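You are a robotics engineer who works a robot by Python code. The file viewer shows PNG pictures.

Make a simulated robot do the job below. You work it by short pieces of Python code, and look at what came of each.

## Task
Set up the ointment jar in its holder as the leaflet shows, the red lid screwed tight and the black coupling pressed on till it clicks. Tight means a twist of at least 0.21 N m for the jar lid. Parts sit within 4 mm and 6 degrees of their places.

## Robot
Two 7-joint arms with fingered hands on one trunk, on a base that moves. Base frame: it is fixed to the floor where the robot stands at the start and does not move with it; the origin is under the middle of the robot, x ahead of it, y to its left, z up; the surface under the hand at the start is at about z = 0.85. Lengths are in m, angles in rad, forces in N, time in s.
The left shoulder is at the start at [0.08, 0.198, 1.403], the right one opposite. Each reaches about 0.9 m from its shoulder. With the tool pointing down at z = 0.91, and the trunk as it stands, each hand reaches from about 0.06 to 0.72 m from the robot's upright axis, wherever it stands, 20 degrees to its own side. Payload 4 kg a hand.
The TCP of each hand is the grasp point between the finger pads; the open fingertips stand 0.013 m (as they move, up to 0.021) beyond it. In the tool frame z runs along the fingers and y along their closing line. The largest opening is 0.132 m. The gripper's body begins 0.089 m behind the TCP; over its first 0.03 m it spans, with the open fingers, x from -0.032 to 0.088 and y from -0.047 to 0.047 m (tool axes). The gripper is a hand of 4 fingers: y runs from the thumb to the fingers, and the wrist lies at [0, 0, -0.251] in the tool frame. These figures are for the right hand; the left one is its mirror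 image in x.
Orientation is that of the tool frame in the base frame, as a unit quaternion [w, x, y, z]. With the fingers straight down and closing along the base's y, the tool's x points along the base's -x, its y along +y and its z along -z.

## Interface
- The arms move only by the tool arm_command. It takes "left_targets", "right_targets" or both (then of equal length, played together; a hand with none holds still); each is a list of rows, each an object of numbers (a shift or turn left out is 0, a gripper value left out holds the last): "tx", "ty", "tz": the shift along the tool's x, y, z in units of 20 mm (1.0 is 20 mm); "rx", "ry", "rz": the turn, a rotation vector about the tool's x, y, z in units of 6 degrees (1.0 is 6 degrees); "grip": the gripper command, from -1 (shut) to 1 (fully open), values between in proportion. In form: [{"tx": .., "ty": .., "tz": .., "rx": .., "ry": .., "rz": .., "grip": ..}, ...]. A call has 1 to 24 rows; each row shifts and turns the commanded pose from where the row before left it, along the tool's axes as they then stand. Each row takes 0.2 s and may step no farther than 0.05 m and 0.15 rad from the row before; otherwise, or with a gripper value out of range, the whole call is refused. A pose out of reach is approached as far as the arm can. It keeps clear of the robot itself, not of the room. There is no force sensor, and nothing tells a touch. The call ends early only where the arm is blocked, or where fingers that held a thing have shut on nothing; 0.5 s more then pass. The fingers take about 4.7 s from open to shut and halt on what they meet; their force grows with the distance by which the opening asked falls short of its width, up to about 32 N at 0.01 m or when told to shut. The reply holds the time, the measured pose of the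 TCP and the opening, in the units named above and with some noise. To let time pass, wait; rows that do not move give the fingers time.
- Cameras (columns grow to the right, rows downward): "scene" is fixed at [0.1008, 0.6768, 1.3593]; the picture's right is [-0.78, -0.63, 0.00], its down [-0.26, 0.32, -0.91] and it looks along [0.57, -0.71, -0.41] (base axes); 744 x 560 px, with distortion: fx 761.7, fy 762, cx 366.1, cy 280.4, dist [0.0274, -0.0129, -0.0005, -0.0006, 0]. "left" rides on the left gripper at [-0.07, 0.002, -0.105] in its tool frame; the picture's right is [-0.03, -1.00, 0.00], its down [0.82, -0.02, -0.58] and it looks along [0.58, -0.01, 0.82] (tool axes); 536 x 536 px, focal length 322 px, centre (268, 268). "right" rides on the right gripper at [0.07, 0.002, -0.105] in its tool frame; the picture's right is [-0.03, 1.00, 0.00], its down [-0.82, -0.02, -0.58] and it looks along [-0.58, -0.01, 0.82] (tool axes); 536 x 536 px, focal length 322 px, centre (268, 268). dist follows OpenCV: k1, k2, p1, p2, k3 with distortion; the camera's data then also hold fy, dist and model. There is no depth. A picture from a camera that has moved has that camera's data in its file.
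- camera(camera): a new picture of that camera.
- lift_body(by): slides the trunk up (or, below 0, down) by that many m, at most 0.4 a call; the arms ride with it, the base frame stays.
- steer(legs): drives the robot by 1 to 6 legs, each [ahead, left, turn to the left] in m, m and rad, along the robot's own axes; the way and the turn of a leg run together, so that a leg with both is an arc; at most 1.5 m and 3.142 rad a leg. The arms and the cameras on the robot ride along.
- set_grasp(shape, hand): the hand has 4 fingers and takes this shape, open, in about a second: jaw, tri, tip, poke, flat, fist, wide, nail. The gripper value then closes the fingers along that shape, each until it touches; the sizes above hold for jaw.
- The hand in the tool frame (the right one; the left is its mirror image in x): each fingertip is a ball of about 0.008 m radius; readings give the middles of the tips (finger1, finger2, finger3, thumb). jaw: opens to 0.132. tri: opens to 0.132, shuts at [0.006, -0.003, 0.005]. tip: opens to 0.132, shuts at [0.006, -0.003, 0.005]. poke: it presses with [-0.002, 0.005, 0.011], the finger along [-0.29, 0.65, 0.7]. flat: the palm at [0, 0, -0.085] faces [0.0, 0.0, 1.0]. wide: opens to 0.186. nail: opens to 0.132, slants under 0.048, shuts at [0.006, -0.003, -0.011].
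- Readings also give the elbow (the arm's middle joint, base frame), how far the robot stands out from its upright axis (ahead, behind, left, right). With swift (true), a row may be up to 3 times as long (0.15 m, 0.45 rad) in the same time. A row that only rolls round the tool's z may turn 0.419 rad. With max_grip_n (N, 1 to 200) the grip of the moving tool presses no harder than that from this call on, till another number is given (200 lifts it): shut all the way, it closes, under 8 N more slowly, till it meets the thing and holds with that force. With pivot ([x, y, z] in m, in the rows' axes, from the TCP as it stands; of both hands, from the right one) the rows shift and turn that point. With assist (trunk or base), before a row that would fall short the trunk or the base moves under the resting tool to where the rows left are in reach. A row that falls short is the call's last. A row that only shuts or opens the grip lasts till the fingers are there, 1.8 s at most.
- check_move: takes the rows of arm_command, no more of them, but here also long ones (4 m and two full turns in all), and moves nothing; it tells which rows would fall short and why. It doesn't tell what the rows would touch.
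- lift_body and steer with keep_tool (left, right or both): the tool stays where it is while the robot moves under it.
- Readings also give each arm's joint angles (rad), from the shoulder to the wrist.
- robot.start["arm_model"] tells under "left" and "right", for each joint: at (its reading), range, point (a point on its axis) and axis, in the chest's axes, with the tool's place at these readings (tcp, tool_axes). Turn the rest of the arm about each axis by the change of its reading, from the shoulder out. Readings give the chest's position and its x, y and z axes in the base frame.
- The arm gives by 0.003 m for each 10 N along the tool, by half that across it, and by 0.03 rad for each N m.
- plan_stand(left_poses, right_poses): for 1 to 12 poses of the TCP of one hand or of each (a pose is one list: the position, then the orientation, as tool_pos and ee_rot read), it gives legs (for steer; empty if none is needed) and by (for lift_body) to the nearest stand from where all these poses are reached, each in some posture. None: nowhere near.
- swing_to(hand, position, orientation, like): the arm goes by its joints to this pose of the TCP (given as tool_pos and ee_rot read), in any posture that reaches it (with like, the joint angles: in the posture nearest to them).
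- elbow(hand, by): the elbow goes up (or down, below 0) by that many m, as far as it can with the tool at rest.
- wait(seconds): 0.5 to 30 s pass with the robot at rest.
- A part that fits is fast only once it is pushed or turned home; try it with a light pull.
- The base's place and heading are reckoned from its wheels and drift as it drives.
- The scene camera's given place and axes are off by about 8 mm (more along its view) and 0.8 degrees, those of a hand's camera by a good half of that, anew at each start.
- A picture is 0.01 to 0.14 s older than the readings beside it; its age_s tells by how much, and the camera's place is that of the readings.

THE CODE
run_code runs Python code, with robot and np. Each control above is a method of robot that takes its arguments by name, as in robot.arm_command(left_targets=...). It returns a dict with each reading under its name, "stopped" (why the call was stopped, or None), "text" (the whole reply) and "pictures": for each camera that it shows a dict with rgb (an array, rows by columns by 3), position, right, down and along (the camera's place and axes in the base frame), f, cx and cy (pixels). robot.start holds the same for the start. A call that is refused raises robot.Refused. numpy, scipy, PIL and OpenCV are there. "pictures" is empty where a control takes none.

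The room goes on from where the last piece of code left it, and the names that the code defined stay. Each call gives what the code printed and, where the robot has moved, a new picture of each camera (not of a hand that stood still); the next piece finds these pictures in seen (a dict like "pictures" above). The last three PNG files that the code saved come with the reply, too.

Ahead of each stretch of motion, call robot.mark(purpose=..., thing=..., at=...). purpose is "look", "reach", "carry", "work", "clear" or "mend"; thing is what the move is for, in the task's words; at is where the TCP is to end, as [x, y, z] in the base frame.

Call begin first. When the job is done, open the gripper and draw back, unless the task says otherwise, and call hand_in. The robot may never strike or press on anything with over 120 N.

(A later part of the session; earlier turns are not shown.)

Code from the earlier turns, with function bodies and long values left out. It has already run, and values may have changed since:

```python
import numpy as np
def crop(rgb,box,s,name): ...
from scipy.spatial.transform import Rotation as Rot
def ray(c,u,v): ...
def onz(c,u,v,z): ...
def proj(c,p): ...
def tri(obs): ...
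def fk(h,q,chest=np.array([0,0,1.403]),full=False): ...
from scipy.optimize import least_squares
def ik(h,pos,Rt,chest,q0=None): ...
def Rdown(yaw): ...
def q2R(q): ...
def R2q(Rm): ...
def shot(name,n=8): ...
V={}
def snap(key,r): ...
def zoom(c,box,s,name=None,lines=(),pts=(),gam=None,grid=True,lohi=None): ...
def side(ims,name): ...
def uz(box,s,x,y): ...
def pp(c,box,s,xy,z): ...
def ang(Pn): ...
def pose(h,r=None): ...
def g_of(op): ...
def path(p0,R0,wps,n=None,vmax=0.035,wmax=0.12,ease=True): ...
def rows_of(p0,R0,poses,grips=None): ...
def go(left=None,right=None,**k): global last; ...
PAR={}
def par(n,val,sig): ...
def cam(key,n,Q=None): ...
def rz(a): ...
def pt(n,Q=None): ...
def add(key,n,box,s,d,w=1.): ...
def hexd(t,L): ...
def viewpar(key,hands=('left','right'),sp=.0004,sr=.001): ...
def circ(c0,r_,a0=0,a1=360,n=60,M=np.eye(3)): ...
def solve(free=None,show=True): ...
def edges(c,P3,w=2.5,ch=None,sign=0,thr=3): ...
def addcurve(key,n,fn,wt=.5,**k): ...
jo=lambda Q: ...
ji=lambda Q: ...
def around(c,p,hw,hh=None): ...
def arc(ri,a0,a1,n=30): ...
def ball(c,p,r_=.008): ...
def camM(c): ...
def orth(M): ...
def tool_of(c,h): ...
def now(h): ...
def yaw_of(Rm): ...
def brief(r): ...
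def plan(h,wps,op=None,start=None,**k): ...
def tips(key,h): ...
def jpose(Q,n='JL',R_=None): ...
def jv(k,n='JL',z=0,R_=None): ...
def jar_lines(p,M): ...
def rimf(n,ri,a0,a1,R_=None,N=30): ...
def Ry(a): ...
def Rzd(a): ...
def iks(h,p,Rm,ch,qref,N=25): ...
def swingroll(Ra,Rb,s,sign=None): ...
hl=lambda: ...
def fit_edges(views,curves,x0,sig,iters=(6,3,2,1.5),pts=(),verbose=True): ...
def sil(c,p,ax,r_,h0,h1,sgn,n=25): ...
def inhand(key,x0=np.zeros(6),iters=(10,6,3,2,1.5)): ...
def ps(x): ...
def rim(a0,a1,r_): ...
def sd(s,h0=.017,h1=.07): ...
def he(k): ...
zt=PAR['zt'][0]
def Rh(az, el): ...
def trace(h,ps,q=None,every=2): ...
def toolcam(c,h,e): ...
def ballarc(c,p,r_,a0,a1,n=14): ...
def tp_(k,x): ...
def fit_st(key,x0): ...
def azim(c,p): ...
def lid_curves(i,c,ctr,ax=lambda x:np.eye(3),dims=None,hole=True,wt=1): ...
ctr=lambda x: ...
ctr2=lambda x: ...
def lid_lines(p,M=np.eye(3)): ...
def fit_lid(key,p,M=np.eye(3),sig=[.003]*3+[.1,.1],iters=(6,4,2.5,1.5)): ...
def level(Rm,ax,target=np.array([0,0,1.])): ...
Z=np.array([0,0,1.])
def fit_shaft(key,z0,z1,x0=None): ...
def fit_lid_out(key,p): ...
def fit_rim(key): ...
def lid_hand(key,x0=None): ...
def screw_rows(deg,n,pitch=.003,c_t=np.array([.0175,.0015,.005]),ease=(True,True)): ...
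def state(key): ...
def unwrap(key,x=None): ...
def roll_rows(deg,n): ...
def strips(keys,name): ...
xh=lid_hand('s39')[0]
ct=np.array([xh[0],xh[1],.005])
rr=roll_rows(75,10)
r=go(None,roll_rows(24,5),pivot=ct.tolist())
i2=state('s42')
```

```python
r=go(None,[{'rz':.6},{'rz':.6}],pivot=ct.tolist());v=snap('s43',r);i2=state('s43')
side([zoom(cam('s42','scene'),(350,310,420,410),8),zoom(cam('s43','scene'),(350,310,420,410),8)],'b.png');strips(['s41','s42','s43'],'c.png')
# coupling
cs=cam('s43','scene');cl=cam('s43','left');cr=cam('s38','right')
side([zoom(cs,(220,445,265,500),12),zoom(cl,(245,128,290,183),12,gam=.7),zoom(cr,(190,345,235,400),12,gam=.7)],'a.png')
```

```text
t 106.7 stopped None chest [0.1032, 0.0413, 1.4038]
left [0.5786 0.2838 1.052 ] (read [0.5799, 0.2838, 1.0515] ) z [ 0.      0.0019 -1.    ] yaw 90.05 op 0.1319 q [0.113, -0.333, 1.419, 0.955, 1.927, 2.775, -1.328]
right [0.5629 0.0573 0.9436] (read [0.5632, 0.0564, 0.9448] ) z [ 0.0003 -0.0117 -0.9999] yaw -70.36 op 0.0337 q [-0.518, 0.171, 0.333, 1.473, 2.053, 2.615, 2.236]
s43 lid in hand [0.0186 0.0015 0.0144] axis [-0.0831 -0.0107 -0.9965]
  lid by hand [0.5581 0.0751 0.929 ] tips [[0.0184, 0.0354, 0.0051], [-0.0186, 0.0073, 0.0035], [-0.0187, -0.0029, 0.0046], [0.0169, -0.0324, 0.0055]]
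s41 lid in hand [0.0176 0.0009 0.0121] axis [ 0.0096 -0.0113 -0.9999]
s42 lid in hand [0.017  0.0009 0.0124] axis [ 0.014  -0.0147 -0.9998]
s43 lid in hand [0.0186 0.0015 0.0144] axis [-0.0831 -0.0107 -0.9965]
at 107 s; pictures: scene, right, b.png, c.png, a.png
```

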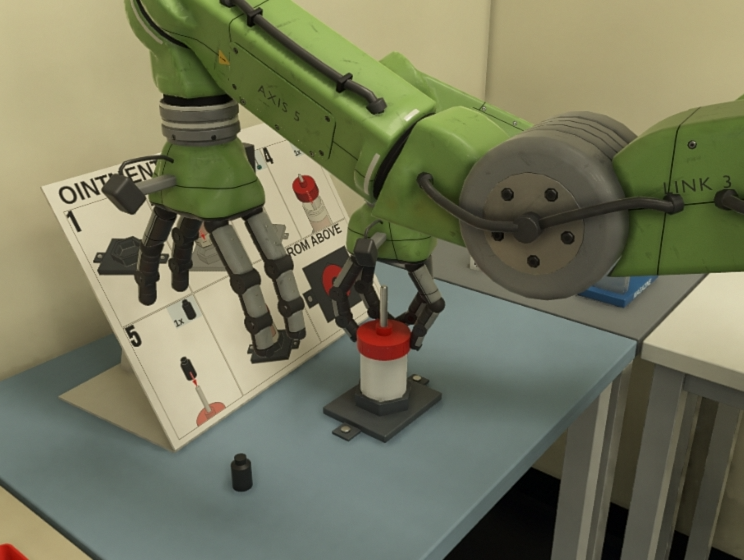

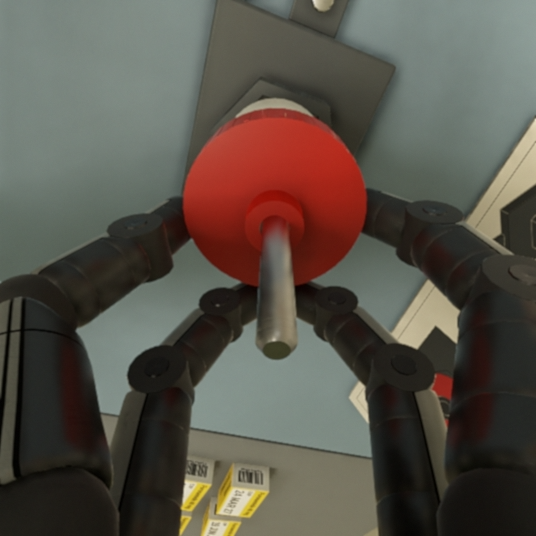

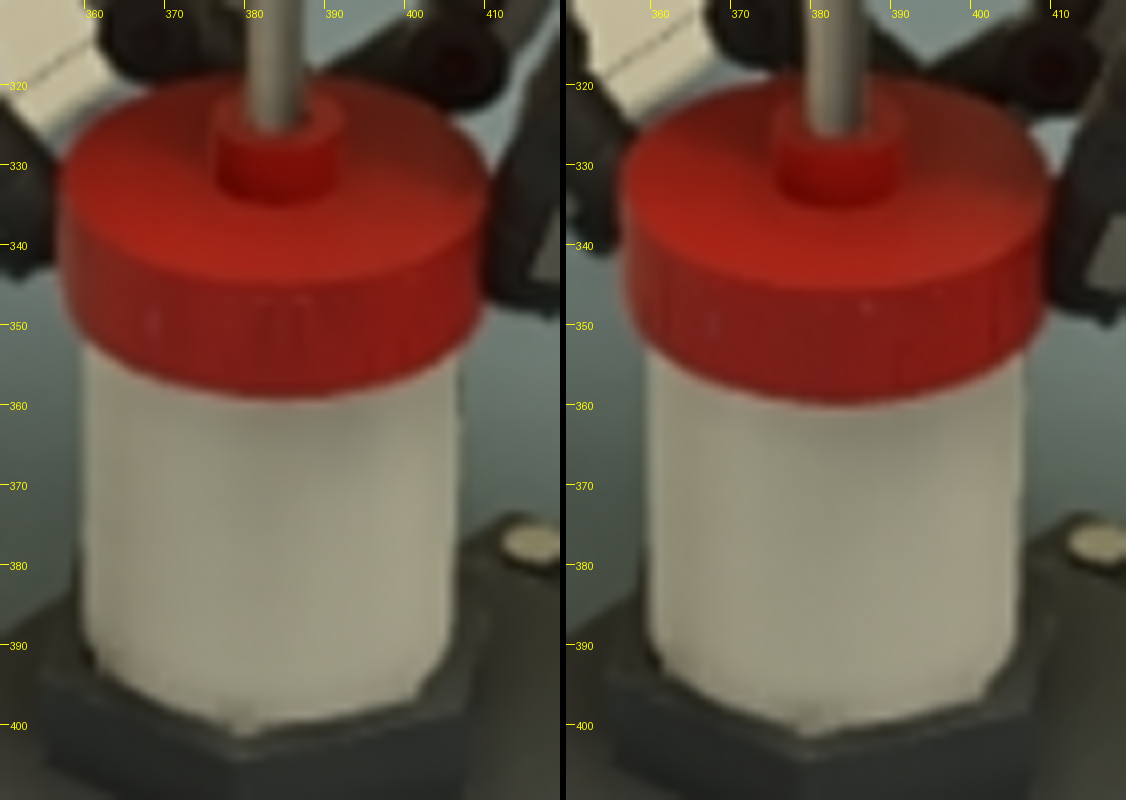

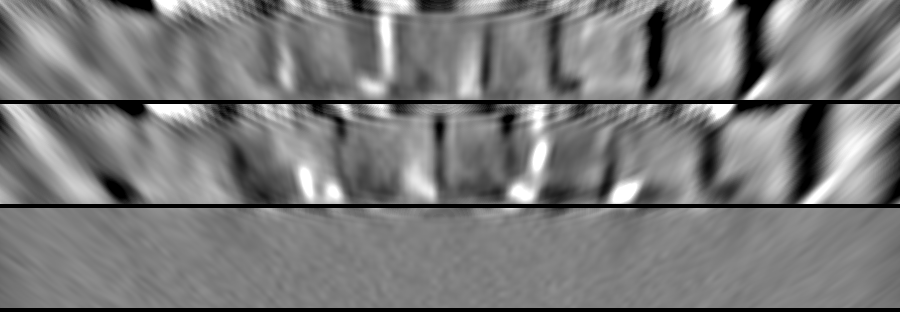

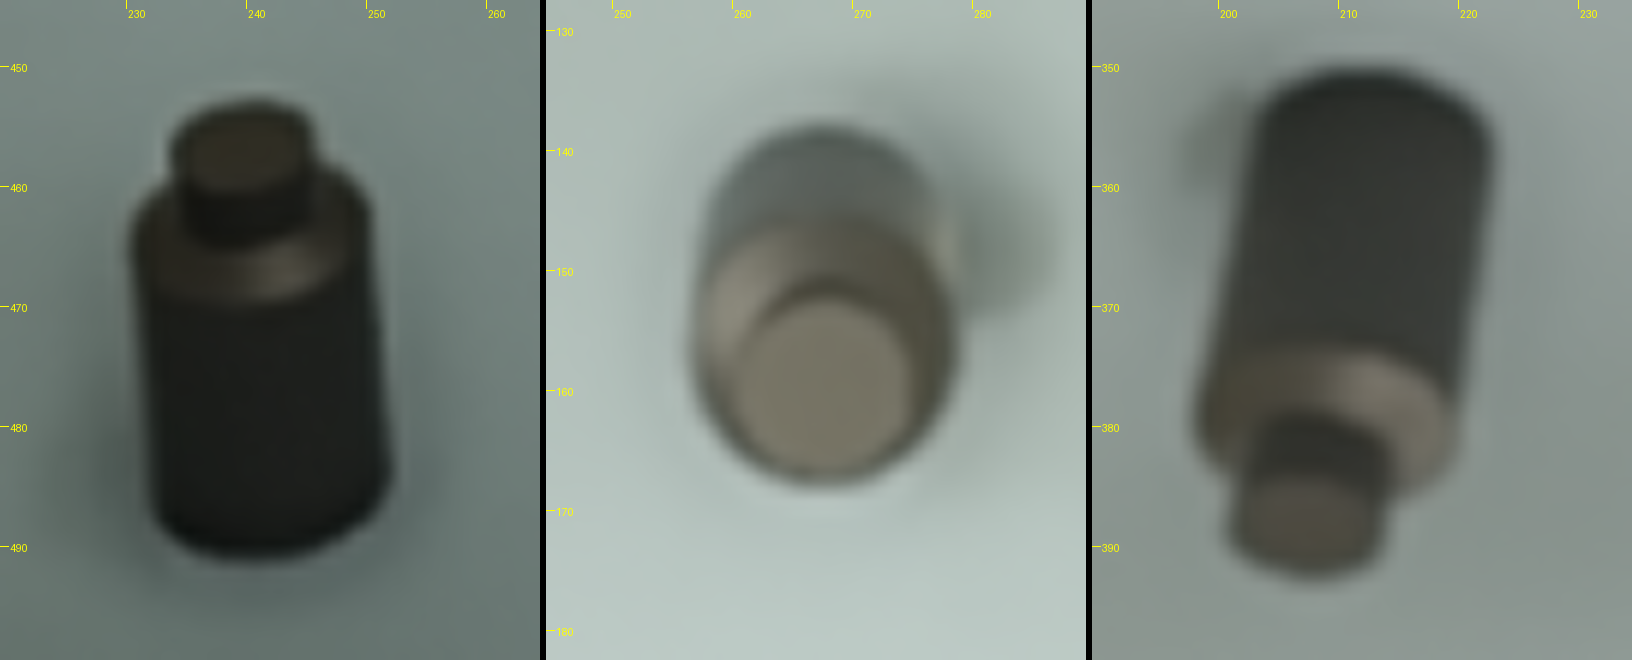

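```python
top,res=tri([(cs,*uz((220,445),12,243,147)),(cl,*uz((245,128),12,824-546,384)),(cr,*uz((190,345),12,1305-1092,528))]);print(top,res,top[2]-zt)
CP=np.r_[top[:2],zt];Rc=Rdown(90);PXL=np.array([-.018,0,.005])
hov=CP+[0,0,.065]-Rc@PXL
tp,tR=now('right')
robot.mark(purpose='clear',thing='red lid',at=[.43,-.08,1.03])
wr=[(tp+[.008,-.025,.04],tR),([.55,-.03,1.02],Rdown(-50)),([.43,-.08,1.03],Rdown(40))]
rr=plan('right',wr,n=19,vmax=.025,wmax=.135);rl=plan('left',[(hov,Rc)],n=19,op=(.132,.05))
t=robot.check_move(right_targets=rr,left_targets=rl)['text'];assert 'every row' in t,t
r=go(None,[{'grip':g_of(.085)}]);assert r['right_opening']>.075
r=go(rl[:5],rr[:5])
robot.mark(purpose='reach',thing='black coupling',at=hov.tolist())
r=go(rl[5:],rr[5:]);v=snap('s44',r)
```

```text
[0.5831 0.2713 0.8837] [np.float64(0.00021452653082967724), np.float64(0.0012050100888174207), np.float64(0.0012513083239111588)] 0.03283198241025331
t 108.6 stopped None chest [0.1035, 0.0416, 1.4036]
left [0.5788 0.2848 1.0517] (read [0.5793, 0.2853, 1.0517] ) z [ 0.0009 -0.0002 -1.    ] yaw 90.18 op 0.1319 q [0.113, -0.332, 1.417, 0.953, 1.927, 2.773, -1.328]
right [0.561  0.0606 0.9452] (read [0.5614, 0.0599, 0.9435] ) z [-0.0013 -0.0103 -0.9999] yaw -71.24 op 0.0871 q [-0.52, 0.175, 0.332, 1.473, 2.053, 2.618, 2.253]
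t 110.7 stopped None chest [0.1028, 0.0414, 1.4045]
left [0.5776 0.276  1.0199] (read [0.5778, 0.2775, 1.02] ) z [-0.0008 -0.0002 -1.    ] yaw 90.10 op 0.1078 q [0.094, -0.325, 1.295, 1.025, 2.042, 2.644, -1.196]
right [ 0.554  -0.014   1.0161] (read [0.5543, -0.0144, 1.0159] ) z [-0.002   0.0008 -1.    ] yaw -57.08 op 0.0861 q [-0.361, -0.222, 1.061, 1.227, 1.827, 2.882, 1.616]
t 114.7 stopped None chest [0.1012, 0.041, 1.3996]
left [0.5828 0.2518 0.9225] (read [0.5821, 0.254, 0.9227] ) z [ 0.0004 -0.0006 -1.    ] yaw 90.18 op 0.0488 q [0.035, -0.237, 0.946, 1.114, 2.302, 2.299, -0.874]
right [ 0.4261 -0.0751  1.0298] (read [0.4265, -0.0749, 1.0298] ) z [ 0.0032  0.0066 -1.    ] yaw 38.61 op 0.0861 q [-0.311, -1.049, 1.529, 1.527, 2.023, 2.67, 0.086]
at 115 s; pictures: scene, right, left
```

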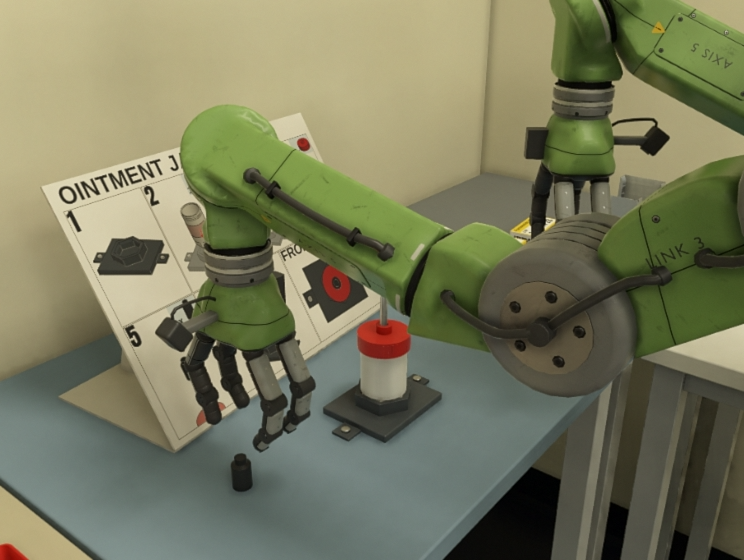

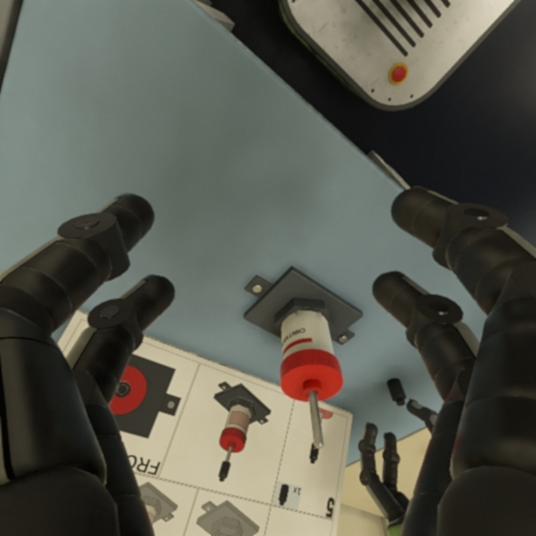

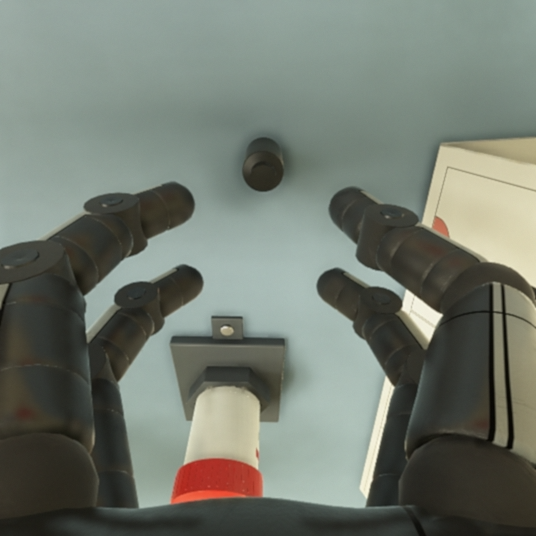

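```python
keys=['s2','s44'];x=np.r_[PAR['c_left'],.0077,0]
def tpl(k,x): 
    T=np.array(V[k]['r']['left_fingertips']);T[:,2]=.005+x[7];T[:,0]=np.sign(T[:,0])*.018;T[:,1]=np.sign(T[:,1])*np.abs(T[:,1]).mean();return T
for w in(8,5,4,2.5):
    D=[]
    for k in keys:
        c=toolcam(V[k]['left'],'left',x)
        for i,p in enumerate(tpl(k,x)): D.append((k,i)+edges(c,ballarc(c,p,x[6],-25,100),w=w,thr=8))
    def f(y):
        c=toolcam(V['s1']['left'],'left',y)
        return np.concatenate([((proj(c,ballarc(c,tpl(k,y)[i],y[6],-25,100)[idx])-uv)*nr).sum(1)*.5 for k,i,idx,uv,nr in D if len(idx)]+[(y[3:6]-PAR['c_left'][3:])/.002,y[:3]/.004,[y[7]/.0005,(y[6]-.0077)/.0002]])
    s=least_squares(f,x,loss='soft_l1',x_scale=.001);x=s.x
print(x,np.median(np.abs(s.fun))*2,PAR['c_left']);xfl=x.copy()
for e in(x,PAR['c_left']): print(proj(toolcam(V['s44']['left'],'left',e),[[-.018,0,.005],[.018,0,.005]]))
def camL(key): return cam(key,'left',{**PAR,'c_left':xfl[:6]})
def cp_curves(i,c,ctr,D,topc=True,ax=lambda x:np.eye(3)):
    a=azim(c,CP)
    L=[(i,(lambda s:lambda x,c:sil(c,ctr(x),ax(x)[:,2],D(x)[0],.002,.022,s,12))(s),{}) for s in(1,-1)]
    L+=[(i,lambda x,c:circ(ctr(x),D(x)[0],a-70,a+70,16,ax(x)),{}),(i,lambda x,c:circ(ctr(x)+ax(x)[:,2]*D(x)[3],D(x)[2],a+120,a+240,12,ax(x)),{'thr':1.5}),(i,lambda x,c:circ(ctr(x)+ax(x)[:,2]*D(x)[3],D(x)[2],a-60,a+60,12,ax(x)),{'thr':1.5,'wmax':2}),(i,lambda x,c:circ(ctr(x)+ax(x)[:,2]*D(x)[1],D(x)[0],a-50,a+50,12,ax(x)),{'thr':1.5,'wmax':2,'wt':.5})]
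    return L
views=[cam('s43','scene'),camL('s44')];g0=onz(views[1],263,176,zt+.033);print(g0)
D_=lambda x:x[4:8]
xc,E=fit_edges(views,cp_curves(0,views[0],lambda x:np.r_[x[:2],zt],D_)+cp_curves(1,views[1],lambda x:np.r_[x[2:4],zt+x[8]],D_),[*CP[:2],*g0[:2],.0098,.024,.006,.033,0],[.003]*4+[.001,.002,.001,.002,.002],(4,3,2,1.5))
CD=xc[4:8]
def cp_lines(p,M=np.eye(3)): return [circ(p,CD[0],M=M),circ(p+M[:,2]*CD[1],CD[0],M=M),circ(p+M[:,2]*CD[3],CD[2],M=M)]
side([zoom(views[0],(220,445,265,500),12,lines=cp_lines(np.r_[xc[:2],zt])),zoom(views[1],(230,128,296,200),9,lines=cp_lines(np.r_[xc[2:4],zt+xc[8]]),pts=E[1],gam=.7)],'a.png')
side([zoom(V['s10']['right'],(70,25,220,210),5),zoom(V['s44']['right'],(260,285,370,465),5).rotate(180)],'b.png')
```

```text
[ 0.0036  0.0014  0.0016 -0.0005 -0.0006 -0.0032  0.0077 -0.    ] 0.5755778050669884 [ 0.0043  0.      0.001  -0.0011 -0.0011 -0.0023]
[[261.0379 206.544 ]
 [259.7764 283.9287]]
[[259.2454 210.3402]
 [258.3447 286.8301]]
[0.5829 0.2694 0.8838]
fit [ 0.582   0.272   0.5827  0.2688  0.0097  0.0258  0.0067  0.0335 -0.0003] sd [0.0002 0.0002 0.0001 0.0004 0.0001 0.0004 0.0001 0.0003 0.0012] med res 0.14 [12, 12, 16, 12, 12, 12, 12, 10, 16, 10, 8, 12]
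at 115 s; pictures: a.png, b.png
```

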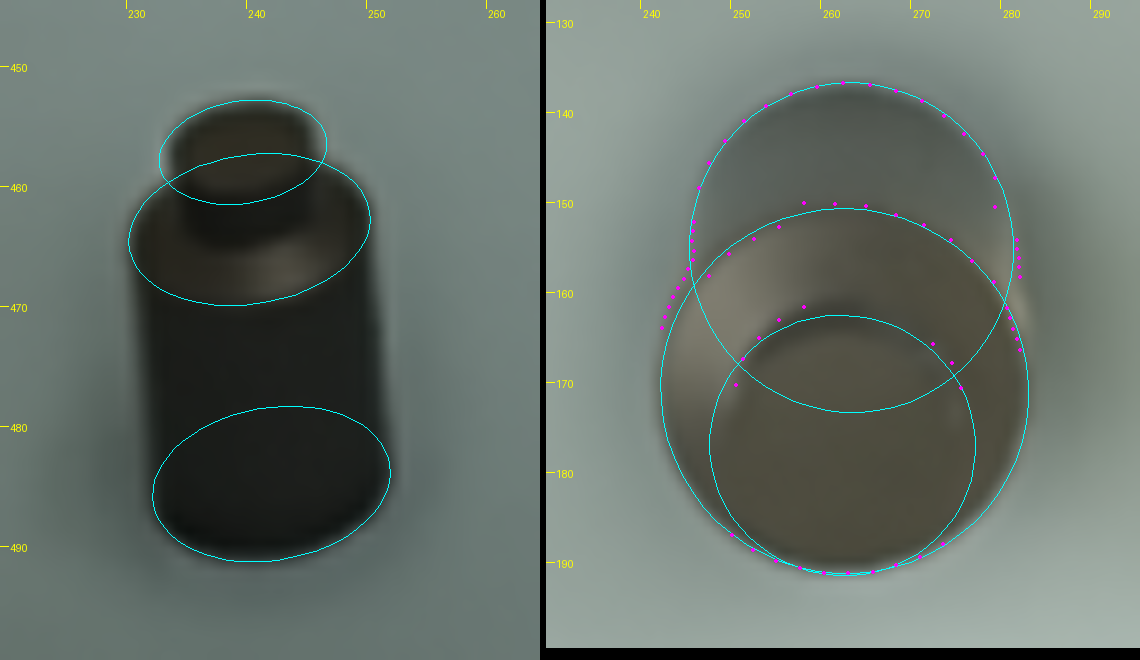

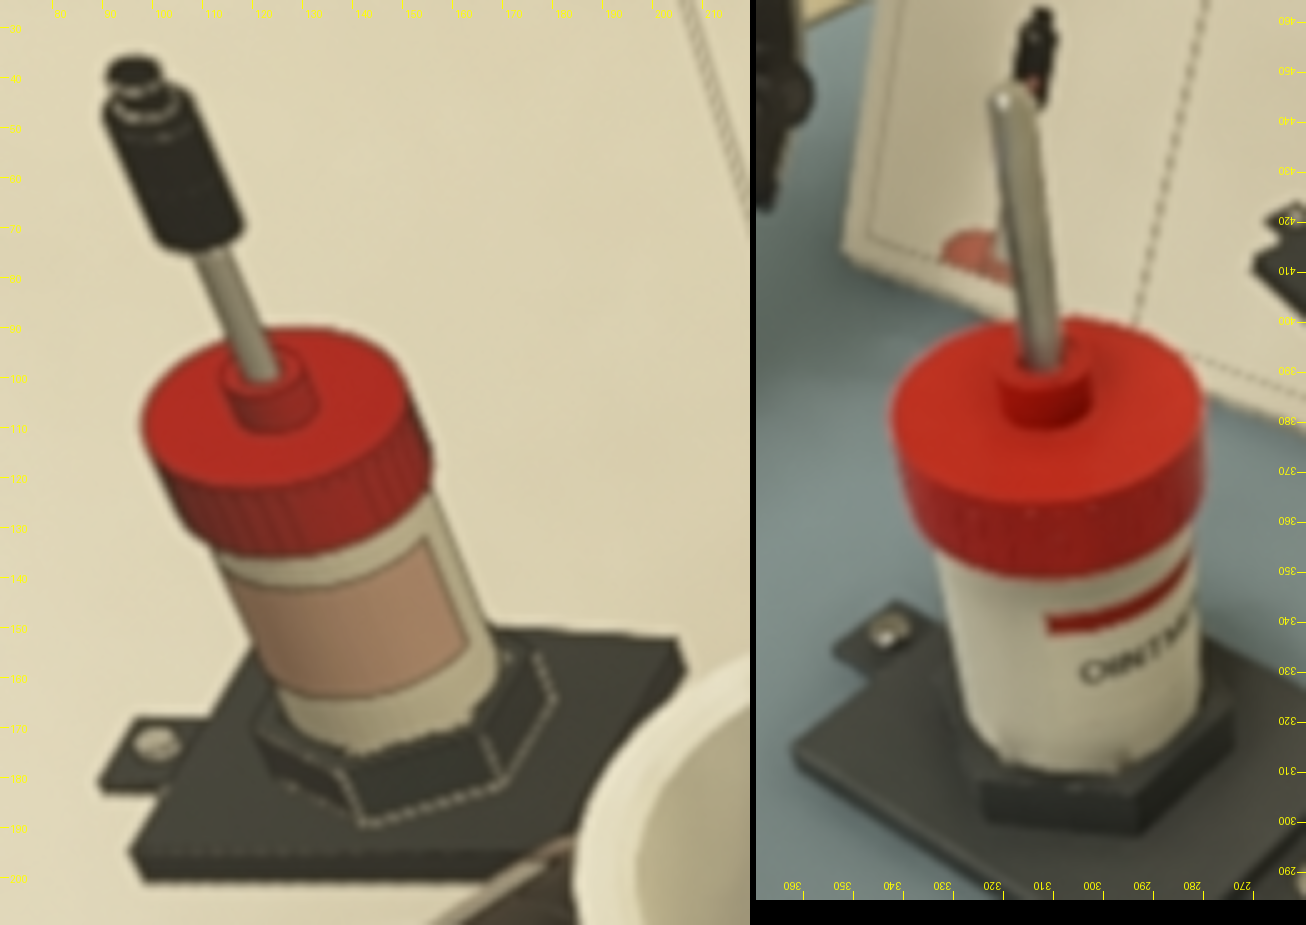

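```python
CD[2]=.006;CPl=np.r_[xc[2:4],zt];gc_=CPl+[0,0,.0185]-Rc@PXL
robot.mark(purpose='reach',thing='black coupling',at=gc_.tolist())
r=go(plan('left',[(gc_,Rc)],n=4,op=(.05,.034)),None);print(gc_,r['left_fingertips']);v=snap('s45',r)
def cp_hand(key,x0=None,sig=[.003]*3+[.03,.03]):
    c=toolcam(V[key]['left'],'left',xfl);M0=np.diag([-1.,1,-1])
    ax=lambda x:Rot.from_rotvec([x[3],x[4],0]).as_matrix()@M0;at=lambda x,h:x[:3]+ax(x)[:,2]*h
    cur=[(0,lambda x,c:circ(at(x,0),CD[0],-75,75,25,ax(x)),{}),(0,lambda x,c:circ(at(x,CD[3]),CD[2],130,230,12,ax(x)),{}),(0,lambda x,c:circ(at(x,CD[3]),CD[2],-60,60,12,ax(x)),{'thr':1,'wmax':2.5}),(0,lambda x,c:circ(at(x,CD[1]),CD[0],-50,50,12,ax(x)),{'thr':1,'wmax':2.5,'wt':.5})]
    cur+=[(0,(lambda s:lambda x,c:sil(c,x[:3],ax(x)[:,2],CD[0],.001,.008,s,8))(s),{}) for s in(1,-1)]
    x,E=fit_edges([c],cur,[-.018,0,.0235,0,0] if x0 is None else x0,sig,(5,3,2,1.5),verbose=False)
    print(key,'coupling in hand: foot',x[:3],'at grip',at(x,.0185),'axis',ax(x)[:,2]);return x,ax(x),zoom(c,(200,130,325,260),6,lines=cp_lines(x[:3],ax(x)),pts=E[0],gam=.6)
tp,tR=now('left');x0=np.r_[tR.T@(CPl-tp),0,0];print(x0)
xa,_,im=cp_hand('s45',x0,[.003,.003,.001,.003,.003]);im.save('a.png')
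```

```text
t 116.4 stopped None chest [0.1013, 0.041, 1.3996]
left [0.5826 0.251  0.8738] (read [0.5844, 0.2523, 0.8747] ) z [-0.0019  0.0009 -1.    ] yaw 90.14 op 0.0349 q [0.033, -0.183, 0.796, 1.101, 2.414, 2.119, -0.761]
right [ 0.4262 -0.075   1.0297] (read [0.4266, -0.0749, 1.0297] ) z [ 0.003   0.0066 -1.    ] yaw 38.60 op 0.0861 q [-0.311, -1.049, 1.529, 1.527, 2.023, 2.67, 0.087]
[0.5827 0.2508 0.8743] [[-0.0181, 0.0231, 0.006], [0.0174, 0.0236, 0.0048], [0.018, -0.0242, 0.0049], [-0.019, -0.0255, 0.0051]]
[-0.0178 -0.0002  0.023   0.      0.    ]
s45 coupling in hand: foot [-0.0179  0.0011  0.0246] at grip [-0.0177  0.001   0.0061] axis [ 0.0094 -0.001  -1.    ]
at 116 s; pictures: scene, left, a.png
```

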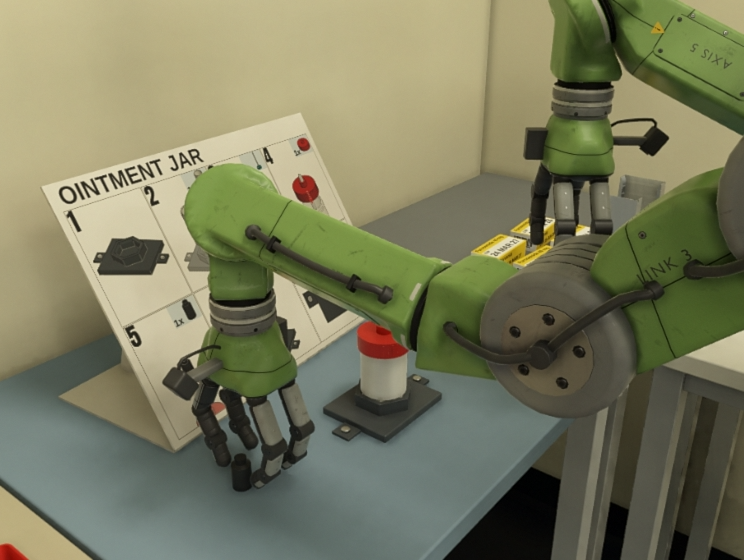

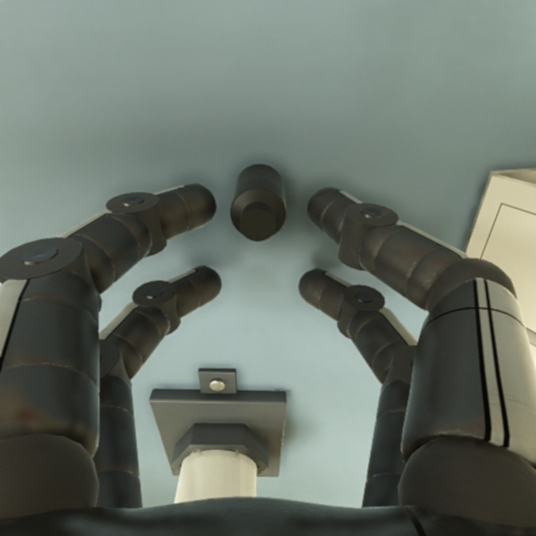

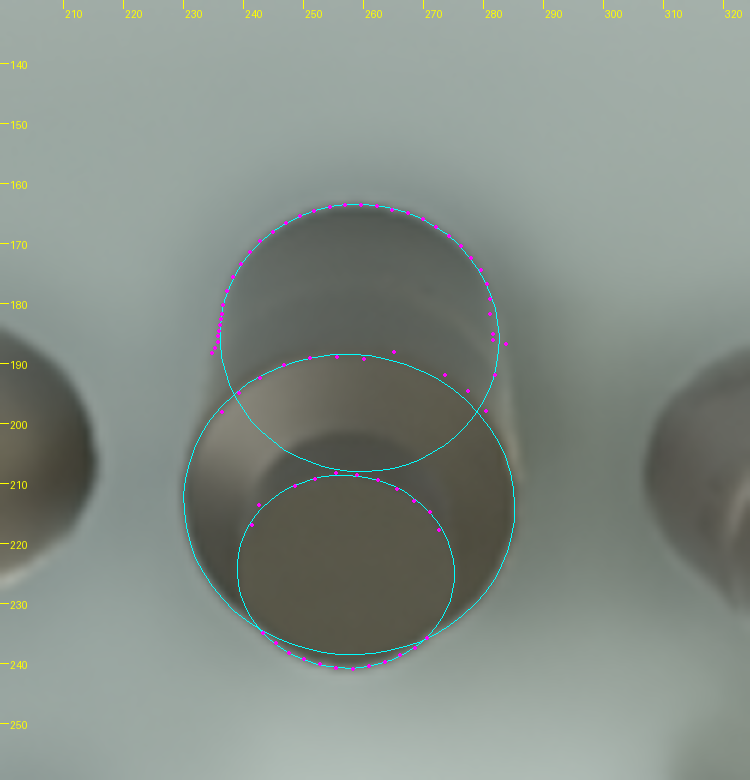

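```python
r=go([{'tx':.025,'ty':.05,'tz':.075,'grip':g_of(.03)},{'grip':-1}],None,max_grip_n=16);print(r['left_fingertips']);v=snap('s46',r)
xb,Mb,im=cp_hand('s46',[-.0183,0,.023,0,0])
side([im,zoom(V['s45']['scene'],(210,435,280,505),8,gam=.7),zoom(v['scene'],(210,435,280,505),8,gam=.7)],'a.png')
```

```text
t 118.6 stopped None chest [0.1013, 0.041, 1.3996]
left [0.5845 0.2515 0.8727] (read [0.5829, 0.2529, 0.8723] ) z [ 0.0012 -0.0009 -1.    ] yaw 90.12 op 0.0104 q [0.033, -0.183, 0.792, 1.101, 2.417, 2.114, -0.757]
right [ 0.4261 -0.075   1.0296] (read [0.4266, -0.0749, 1.0297] ) z [ 0.003   0.0066 -1.    ] yaw 38.60 op 0.0861 q [-0.311, -1.049, 1.529, 1.527, 2.023, 2.67, 0.087]
[[-0.0177, 0.0151, 0.0048], [0.0173, 0.0054, 0.0035], [0.018, -0.0045, 0.0042], [-0.0178, -0.0151, 0.0051]]
s46 coupling in hand: foot [-0.0175 -0.0004  0.0223] at grip [-0.0173  0.      0.0038] axis [ 0.0114  0.0208 -0.9997]
at 119 s; pictures: scene, left, a.png
```

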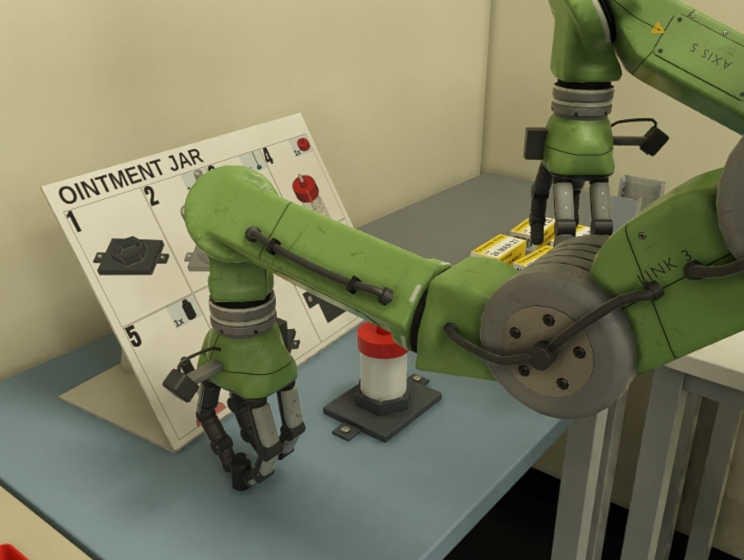

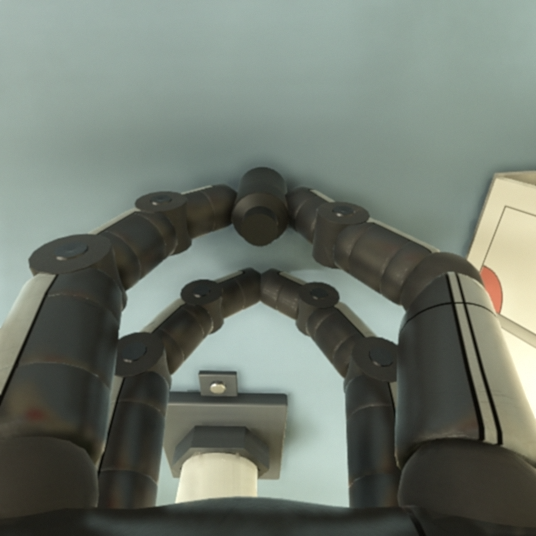

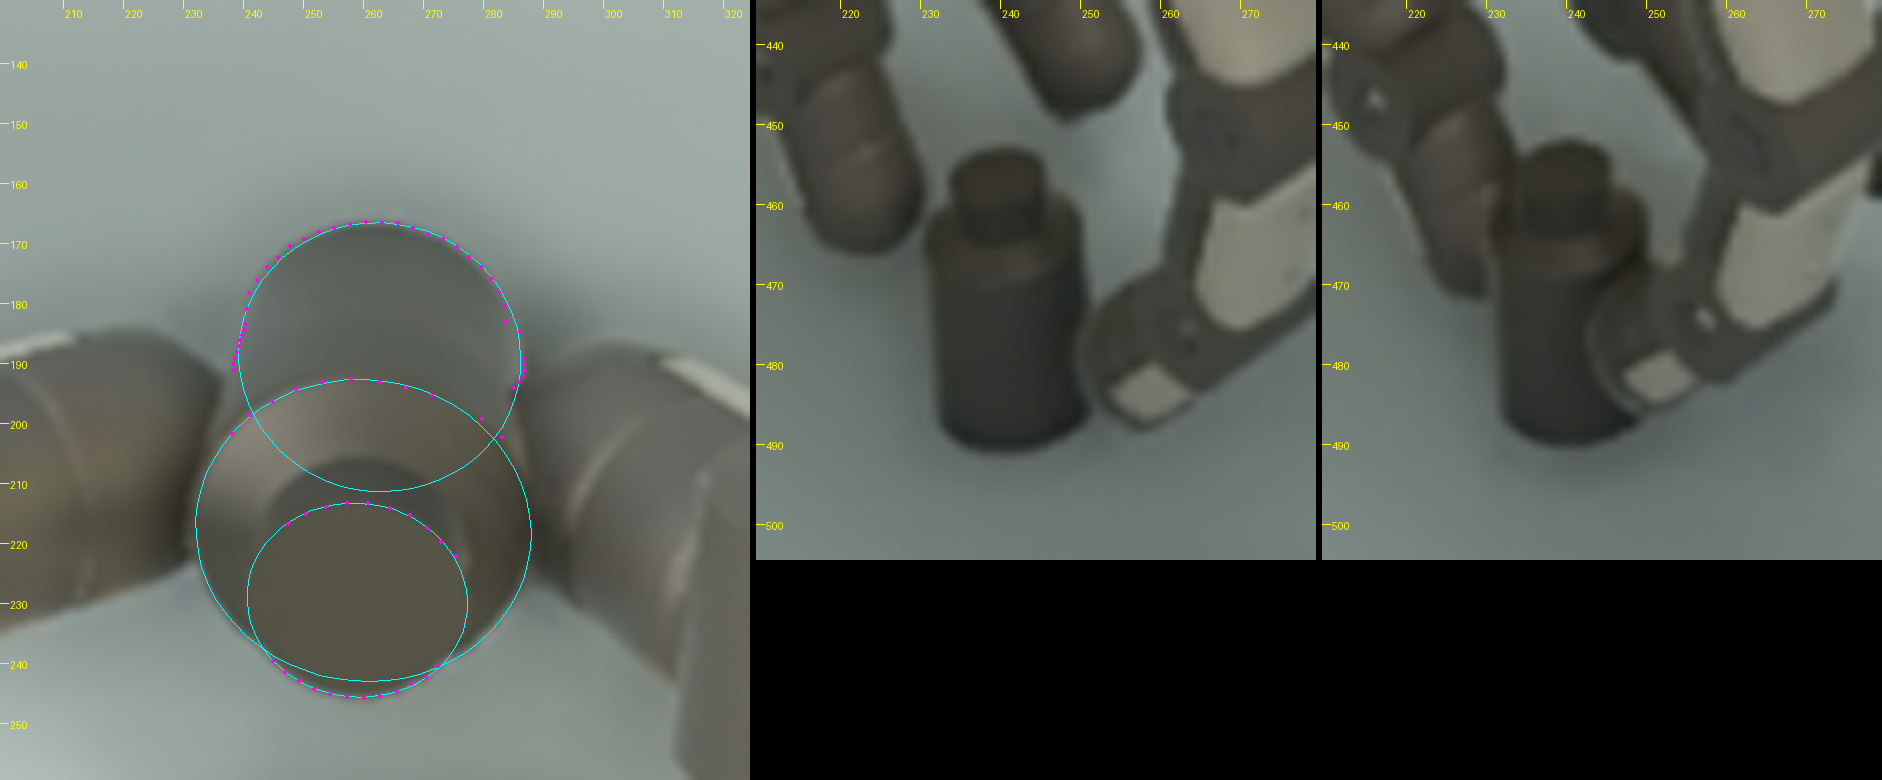

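```python
tp,tR=now('left');ct_=xb[:3];cax=np.array([.006,.018,-1]);cax/=np.linalg.norm(cax);Rq=level(Rc,cax)
SH=np.array([.5578,.0762,1.004])
wl=[([.582,.262,.90],Rc),([.572,.20,.99],Rq),([.562,.125,1.022],Rq),(SH+[0,0,.009],Rq)]
wps=[(np.array(p)-R_@ct_,R_) for p,R_ in wl];rl=plan('left',wps,vmax=.028)
t=robot.check_move(left_targets=rl)['text'];assert 'every row' in t,t
robot.mark(purpose='carry',thing='black coupling',at=wps[-1][0].tolist())
r=go(rl,None);print(r['left_fingertips']);v=snap('s47',r)
xb2,Mb2,im=cp_hand('s47',xb)
tp,tR=now('left');pc=tp+tR@xb2[:3];Mc=tR@Mb2;print(pc,Mc[:,2])
ln=cp_lines(pc,Mc)[:1]+[np.array([SH-[0,0,.05],SH]),circ(SH,.004)]
cs,cr,cl=cam('s47','scene'),cam('s47','right'),camL('s47')
side([zoom(cs,around(cs,SH,25,45),10,gam=.7),zoom(cr,around(cr,SH,25,45),10,gam=.7),zoom(cl,(222,100,302,250),6,gam=.7)],'a.png')
side([zoom(cs,around(cs,SH,25,45),10,gam=.7,lines=ln),zoom(cr,around(cr,SH,25,45),10,gam=.7,lines=ln),zoom(cl,(222,100,302,250),6,gam=.7,lines=ln)],'b.png')
```

```text
t 121.5 stopped None chest [0.1014, 0.0398, 1.406]
left [0.5552 0.0594 1.0355] (read [0.5556, 0.0604, 1.0356] ) z [-0.019  -0.0087 -0.9998] yaw 89.93 op 0.0104 q [-0.438, -0.213, 1.248, 0.986, 1.958, 2.759, -0.759]
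right [ 0.4275 -0.0752  1.0294] (read [0.4256, -0.0773, 1.0295] ) z [ 0.0033  0.0056 -1.    ] yaw 38.62 op 0.0861 q [-0.311, -1.033, 1.497, 1.536, 2.037, 2.655, 0.099]
[[-0.0177, 0.0151, 0.0048], [0.0173, 0.0054, 0.0035], [0.018, -0.0045, 0.0042], [-0.0178, -0.0151, 0.0051]]
s47 coupling in hand: foot [-0.0178 -0.0001  0.0212] at grip [-0.0178  0.0002  0.0027] axis [-0.0011  0.0124 -0.9999]
[0.5549 0.077  1.0141] [0.0066 0.0099 0.9999]
at 121 s; pictures: scene, left, a.png, b.png
```

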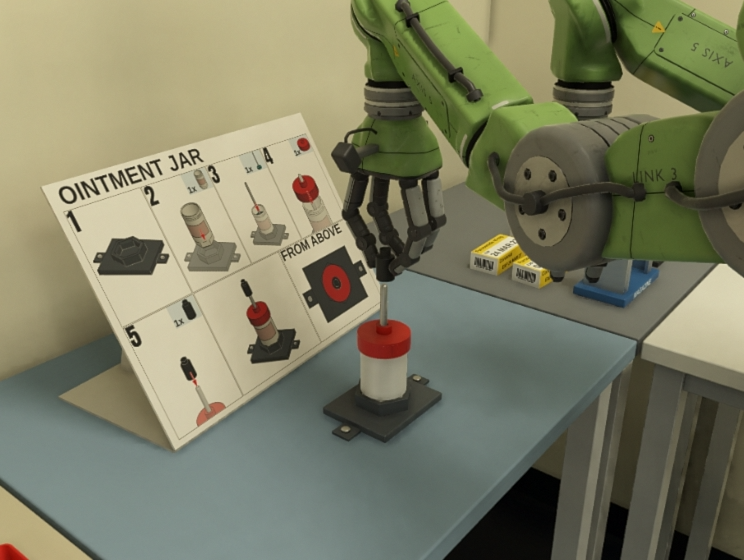

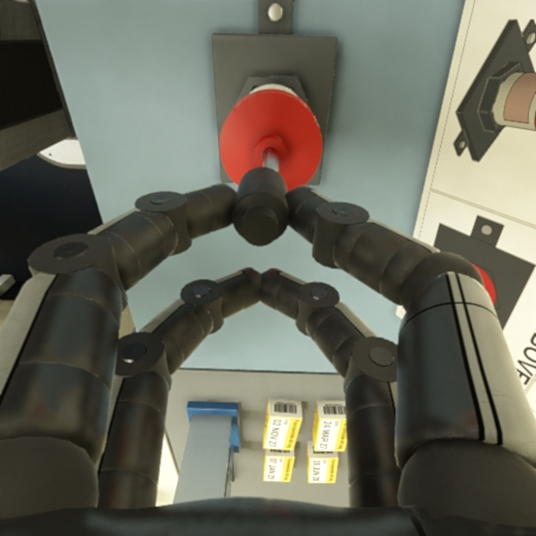

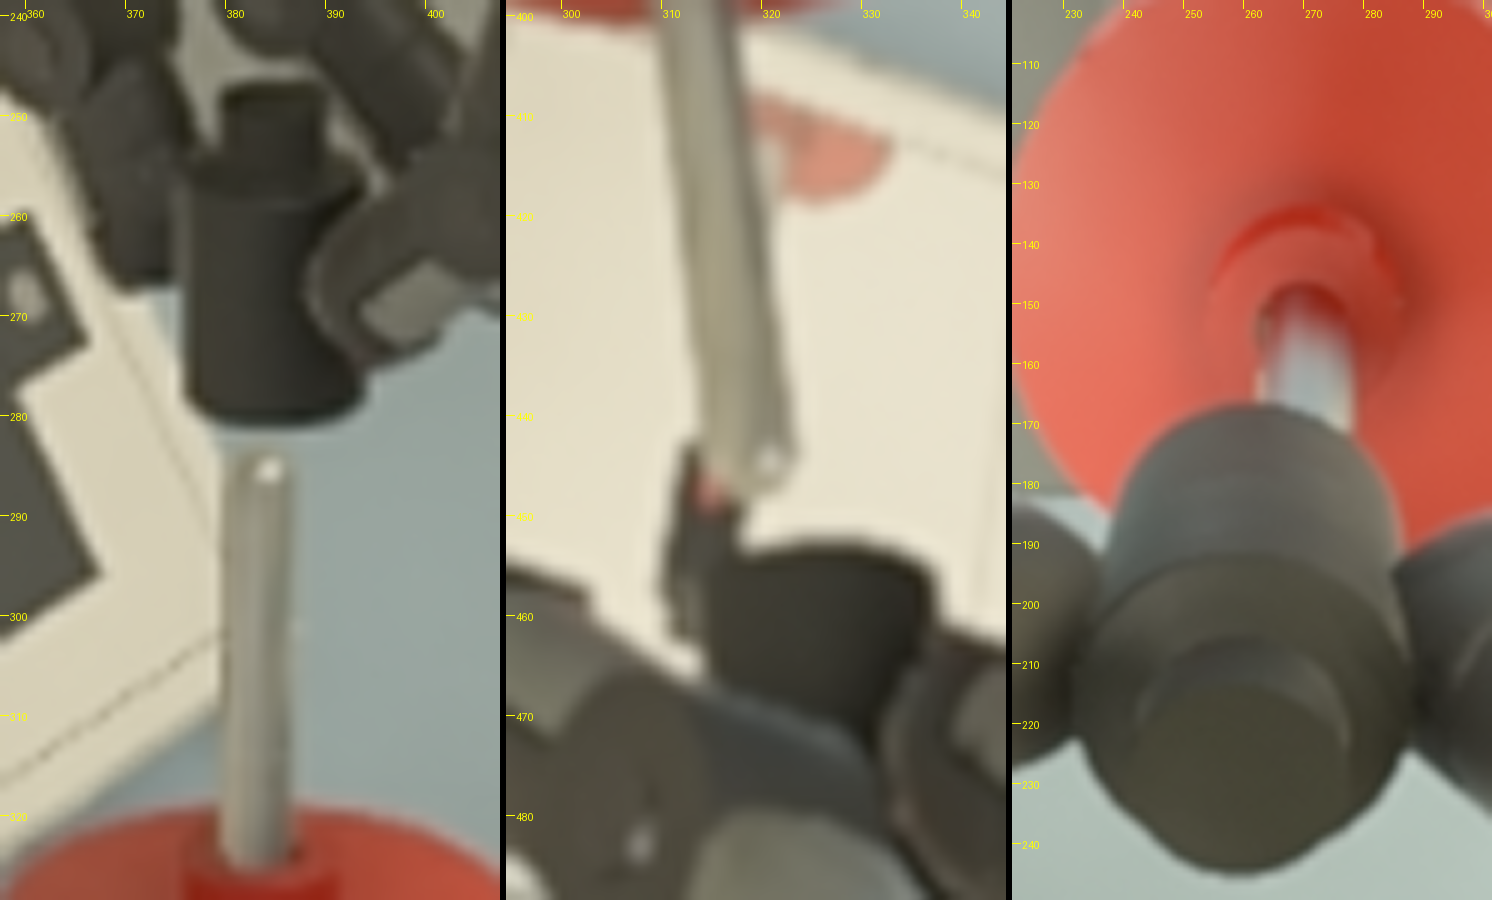

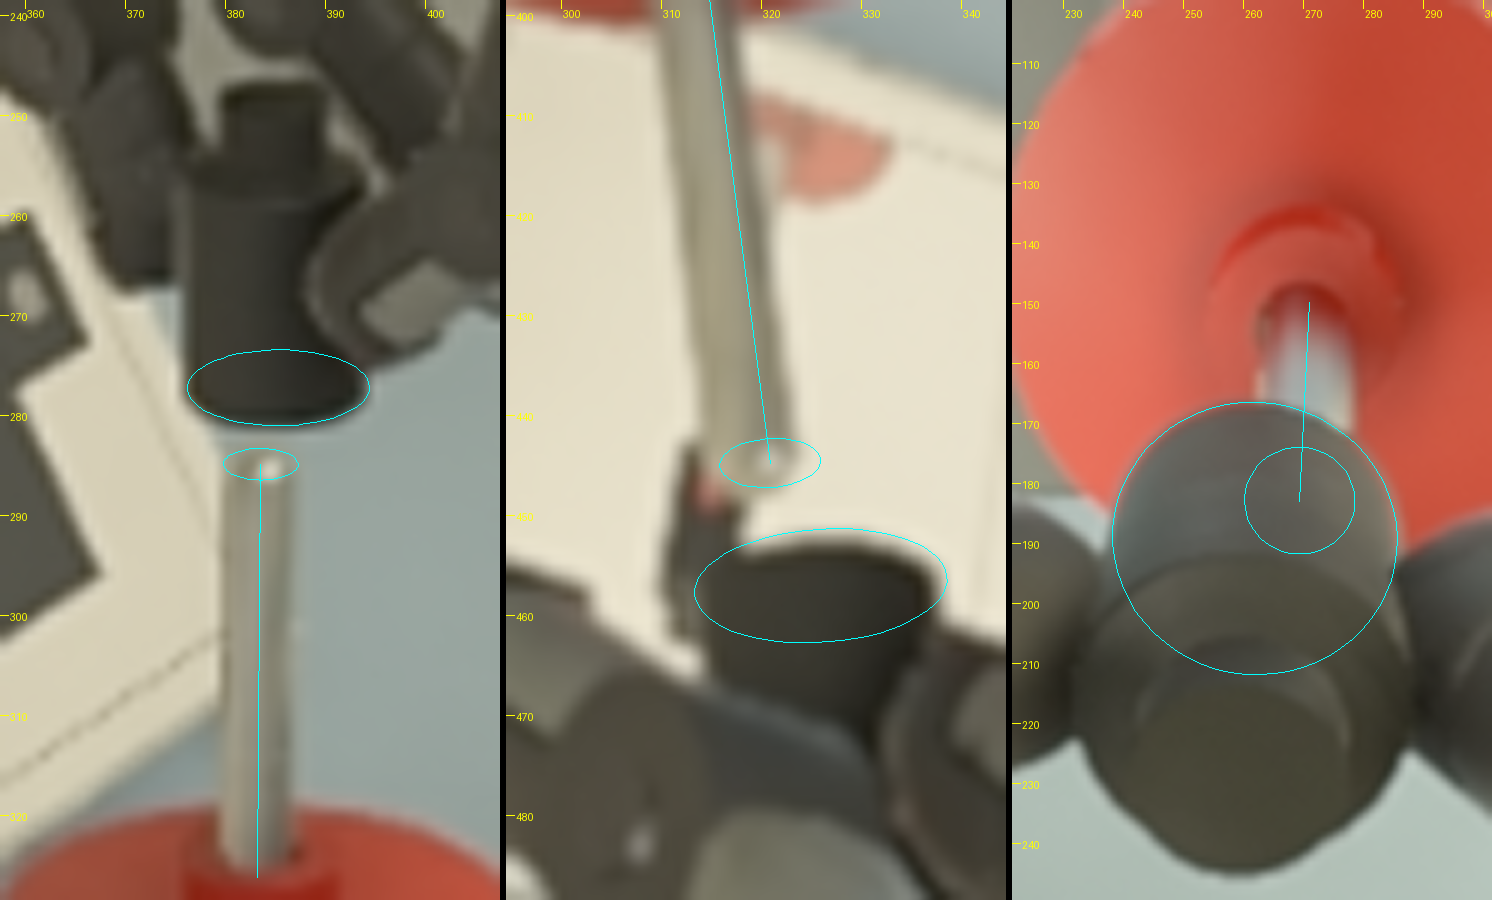

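```python
tp,tR=now('left');R1=Rot.from_rotvec(np.cross([.006,.008,1],Z)).as_matrix()@tR;f0=tp+tR@xb2[:3]
ps_=[(f0+d-R1@xb2[:3],R1) for d in([.0025,-.0012,-.004],[.0031,-.0015,-.008])]
robot.mark(purpose='carry',thing='black coupling',at=ps_[-1][0].tolist())
r=go(rows_of(tp,tR,ps_),None);v=snap('s48',r)
def cp_view(key,name='b.png',lines=True):
    global pc,Mc
    x_,M_,im=cp_hand(key,xb2);tp,tR=now('left');pc=tp+tR@x_[:3];Mc=tR@M_;print('coupling foot',pc,Mc[:,2],V[key]['r']['left_fingertips'])
    ln=cp_lines(pc,Mc)[:1]+[np.array([SH-[0,0,.05],SH])] if lines else []
    cs,cr,cl=cam(key,'scene'),cam(key,'right'),camL(key)
    side([zoom(cs,around(cs,SH,25,45),10,gam=.7,lines=ln),zoom(cr,around(cr,SH,25,45),10,gam=.7,lines=ln),zoom(cl,(222,110,302,260),6,gam=.7,lines=ln)],name)
cp_view('s48')
```

```text
t 122.4 stopped None chest [0.1021, 0.0398, 1.4085]
left [0.5583 0.0566 1.0276] (read [0.5575, 0.0574, 1.0278] ) z [-0.0129 -0.0031 -0.9999] yaw 89.93 op 0.0104 q [-0.443, -0.199, 1.211, 0.988, 2.011, 2.691, -0.698]
right [ 0.4273 -0.0751  1.0292] (read [0.4254, -0.0772, 1.0293] ) z [ 0.0027  0.0054 -1.    ] yaw 38.62 op 0.0861 q [-0.311, -1.026, 1.485, 1.539, 2.042, 2.648, 0.106]
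s48 coupling in hand: foot [-0.0175 -0.      0.0223] at grip [-0.0173  0.0001  0.0038] axis [ 0.0102  0.0093 -0.9999]
coupling foot [0.558  0.074  1.0052] [ 0.0036 -0.0071  1.    ] [[-0.0177, 0.0151, 0.0048], [0.0173, 0.0054, 0.0035], [0.018, -0.0045, 0.0042], [-0.0178, -0.0151, 0.0051]]
at 122 s; pictures: scene, left, b.png
```

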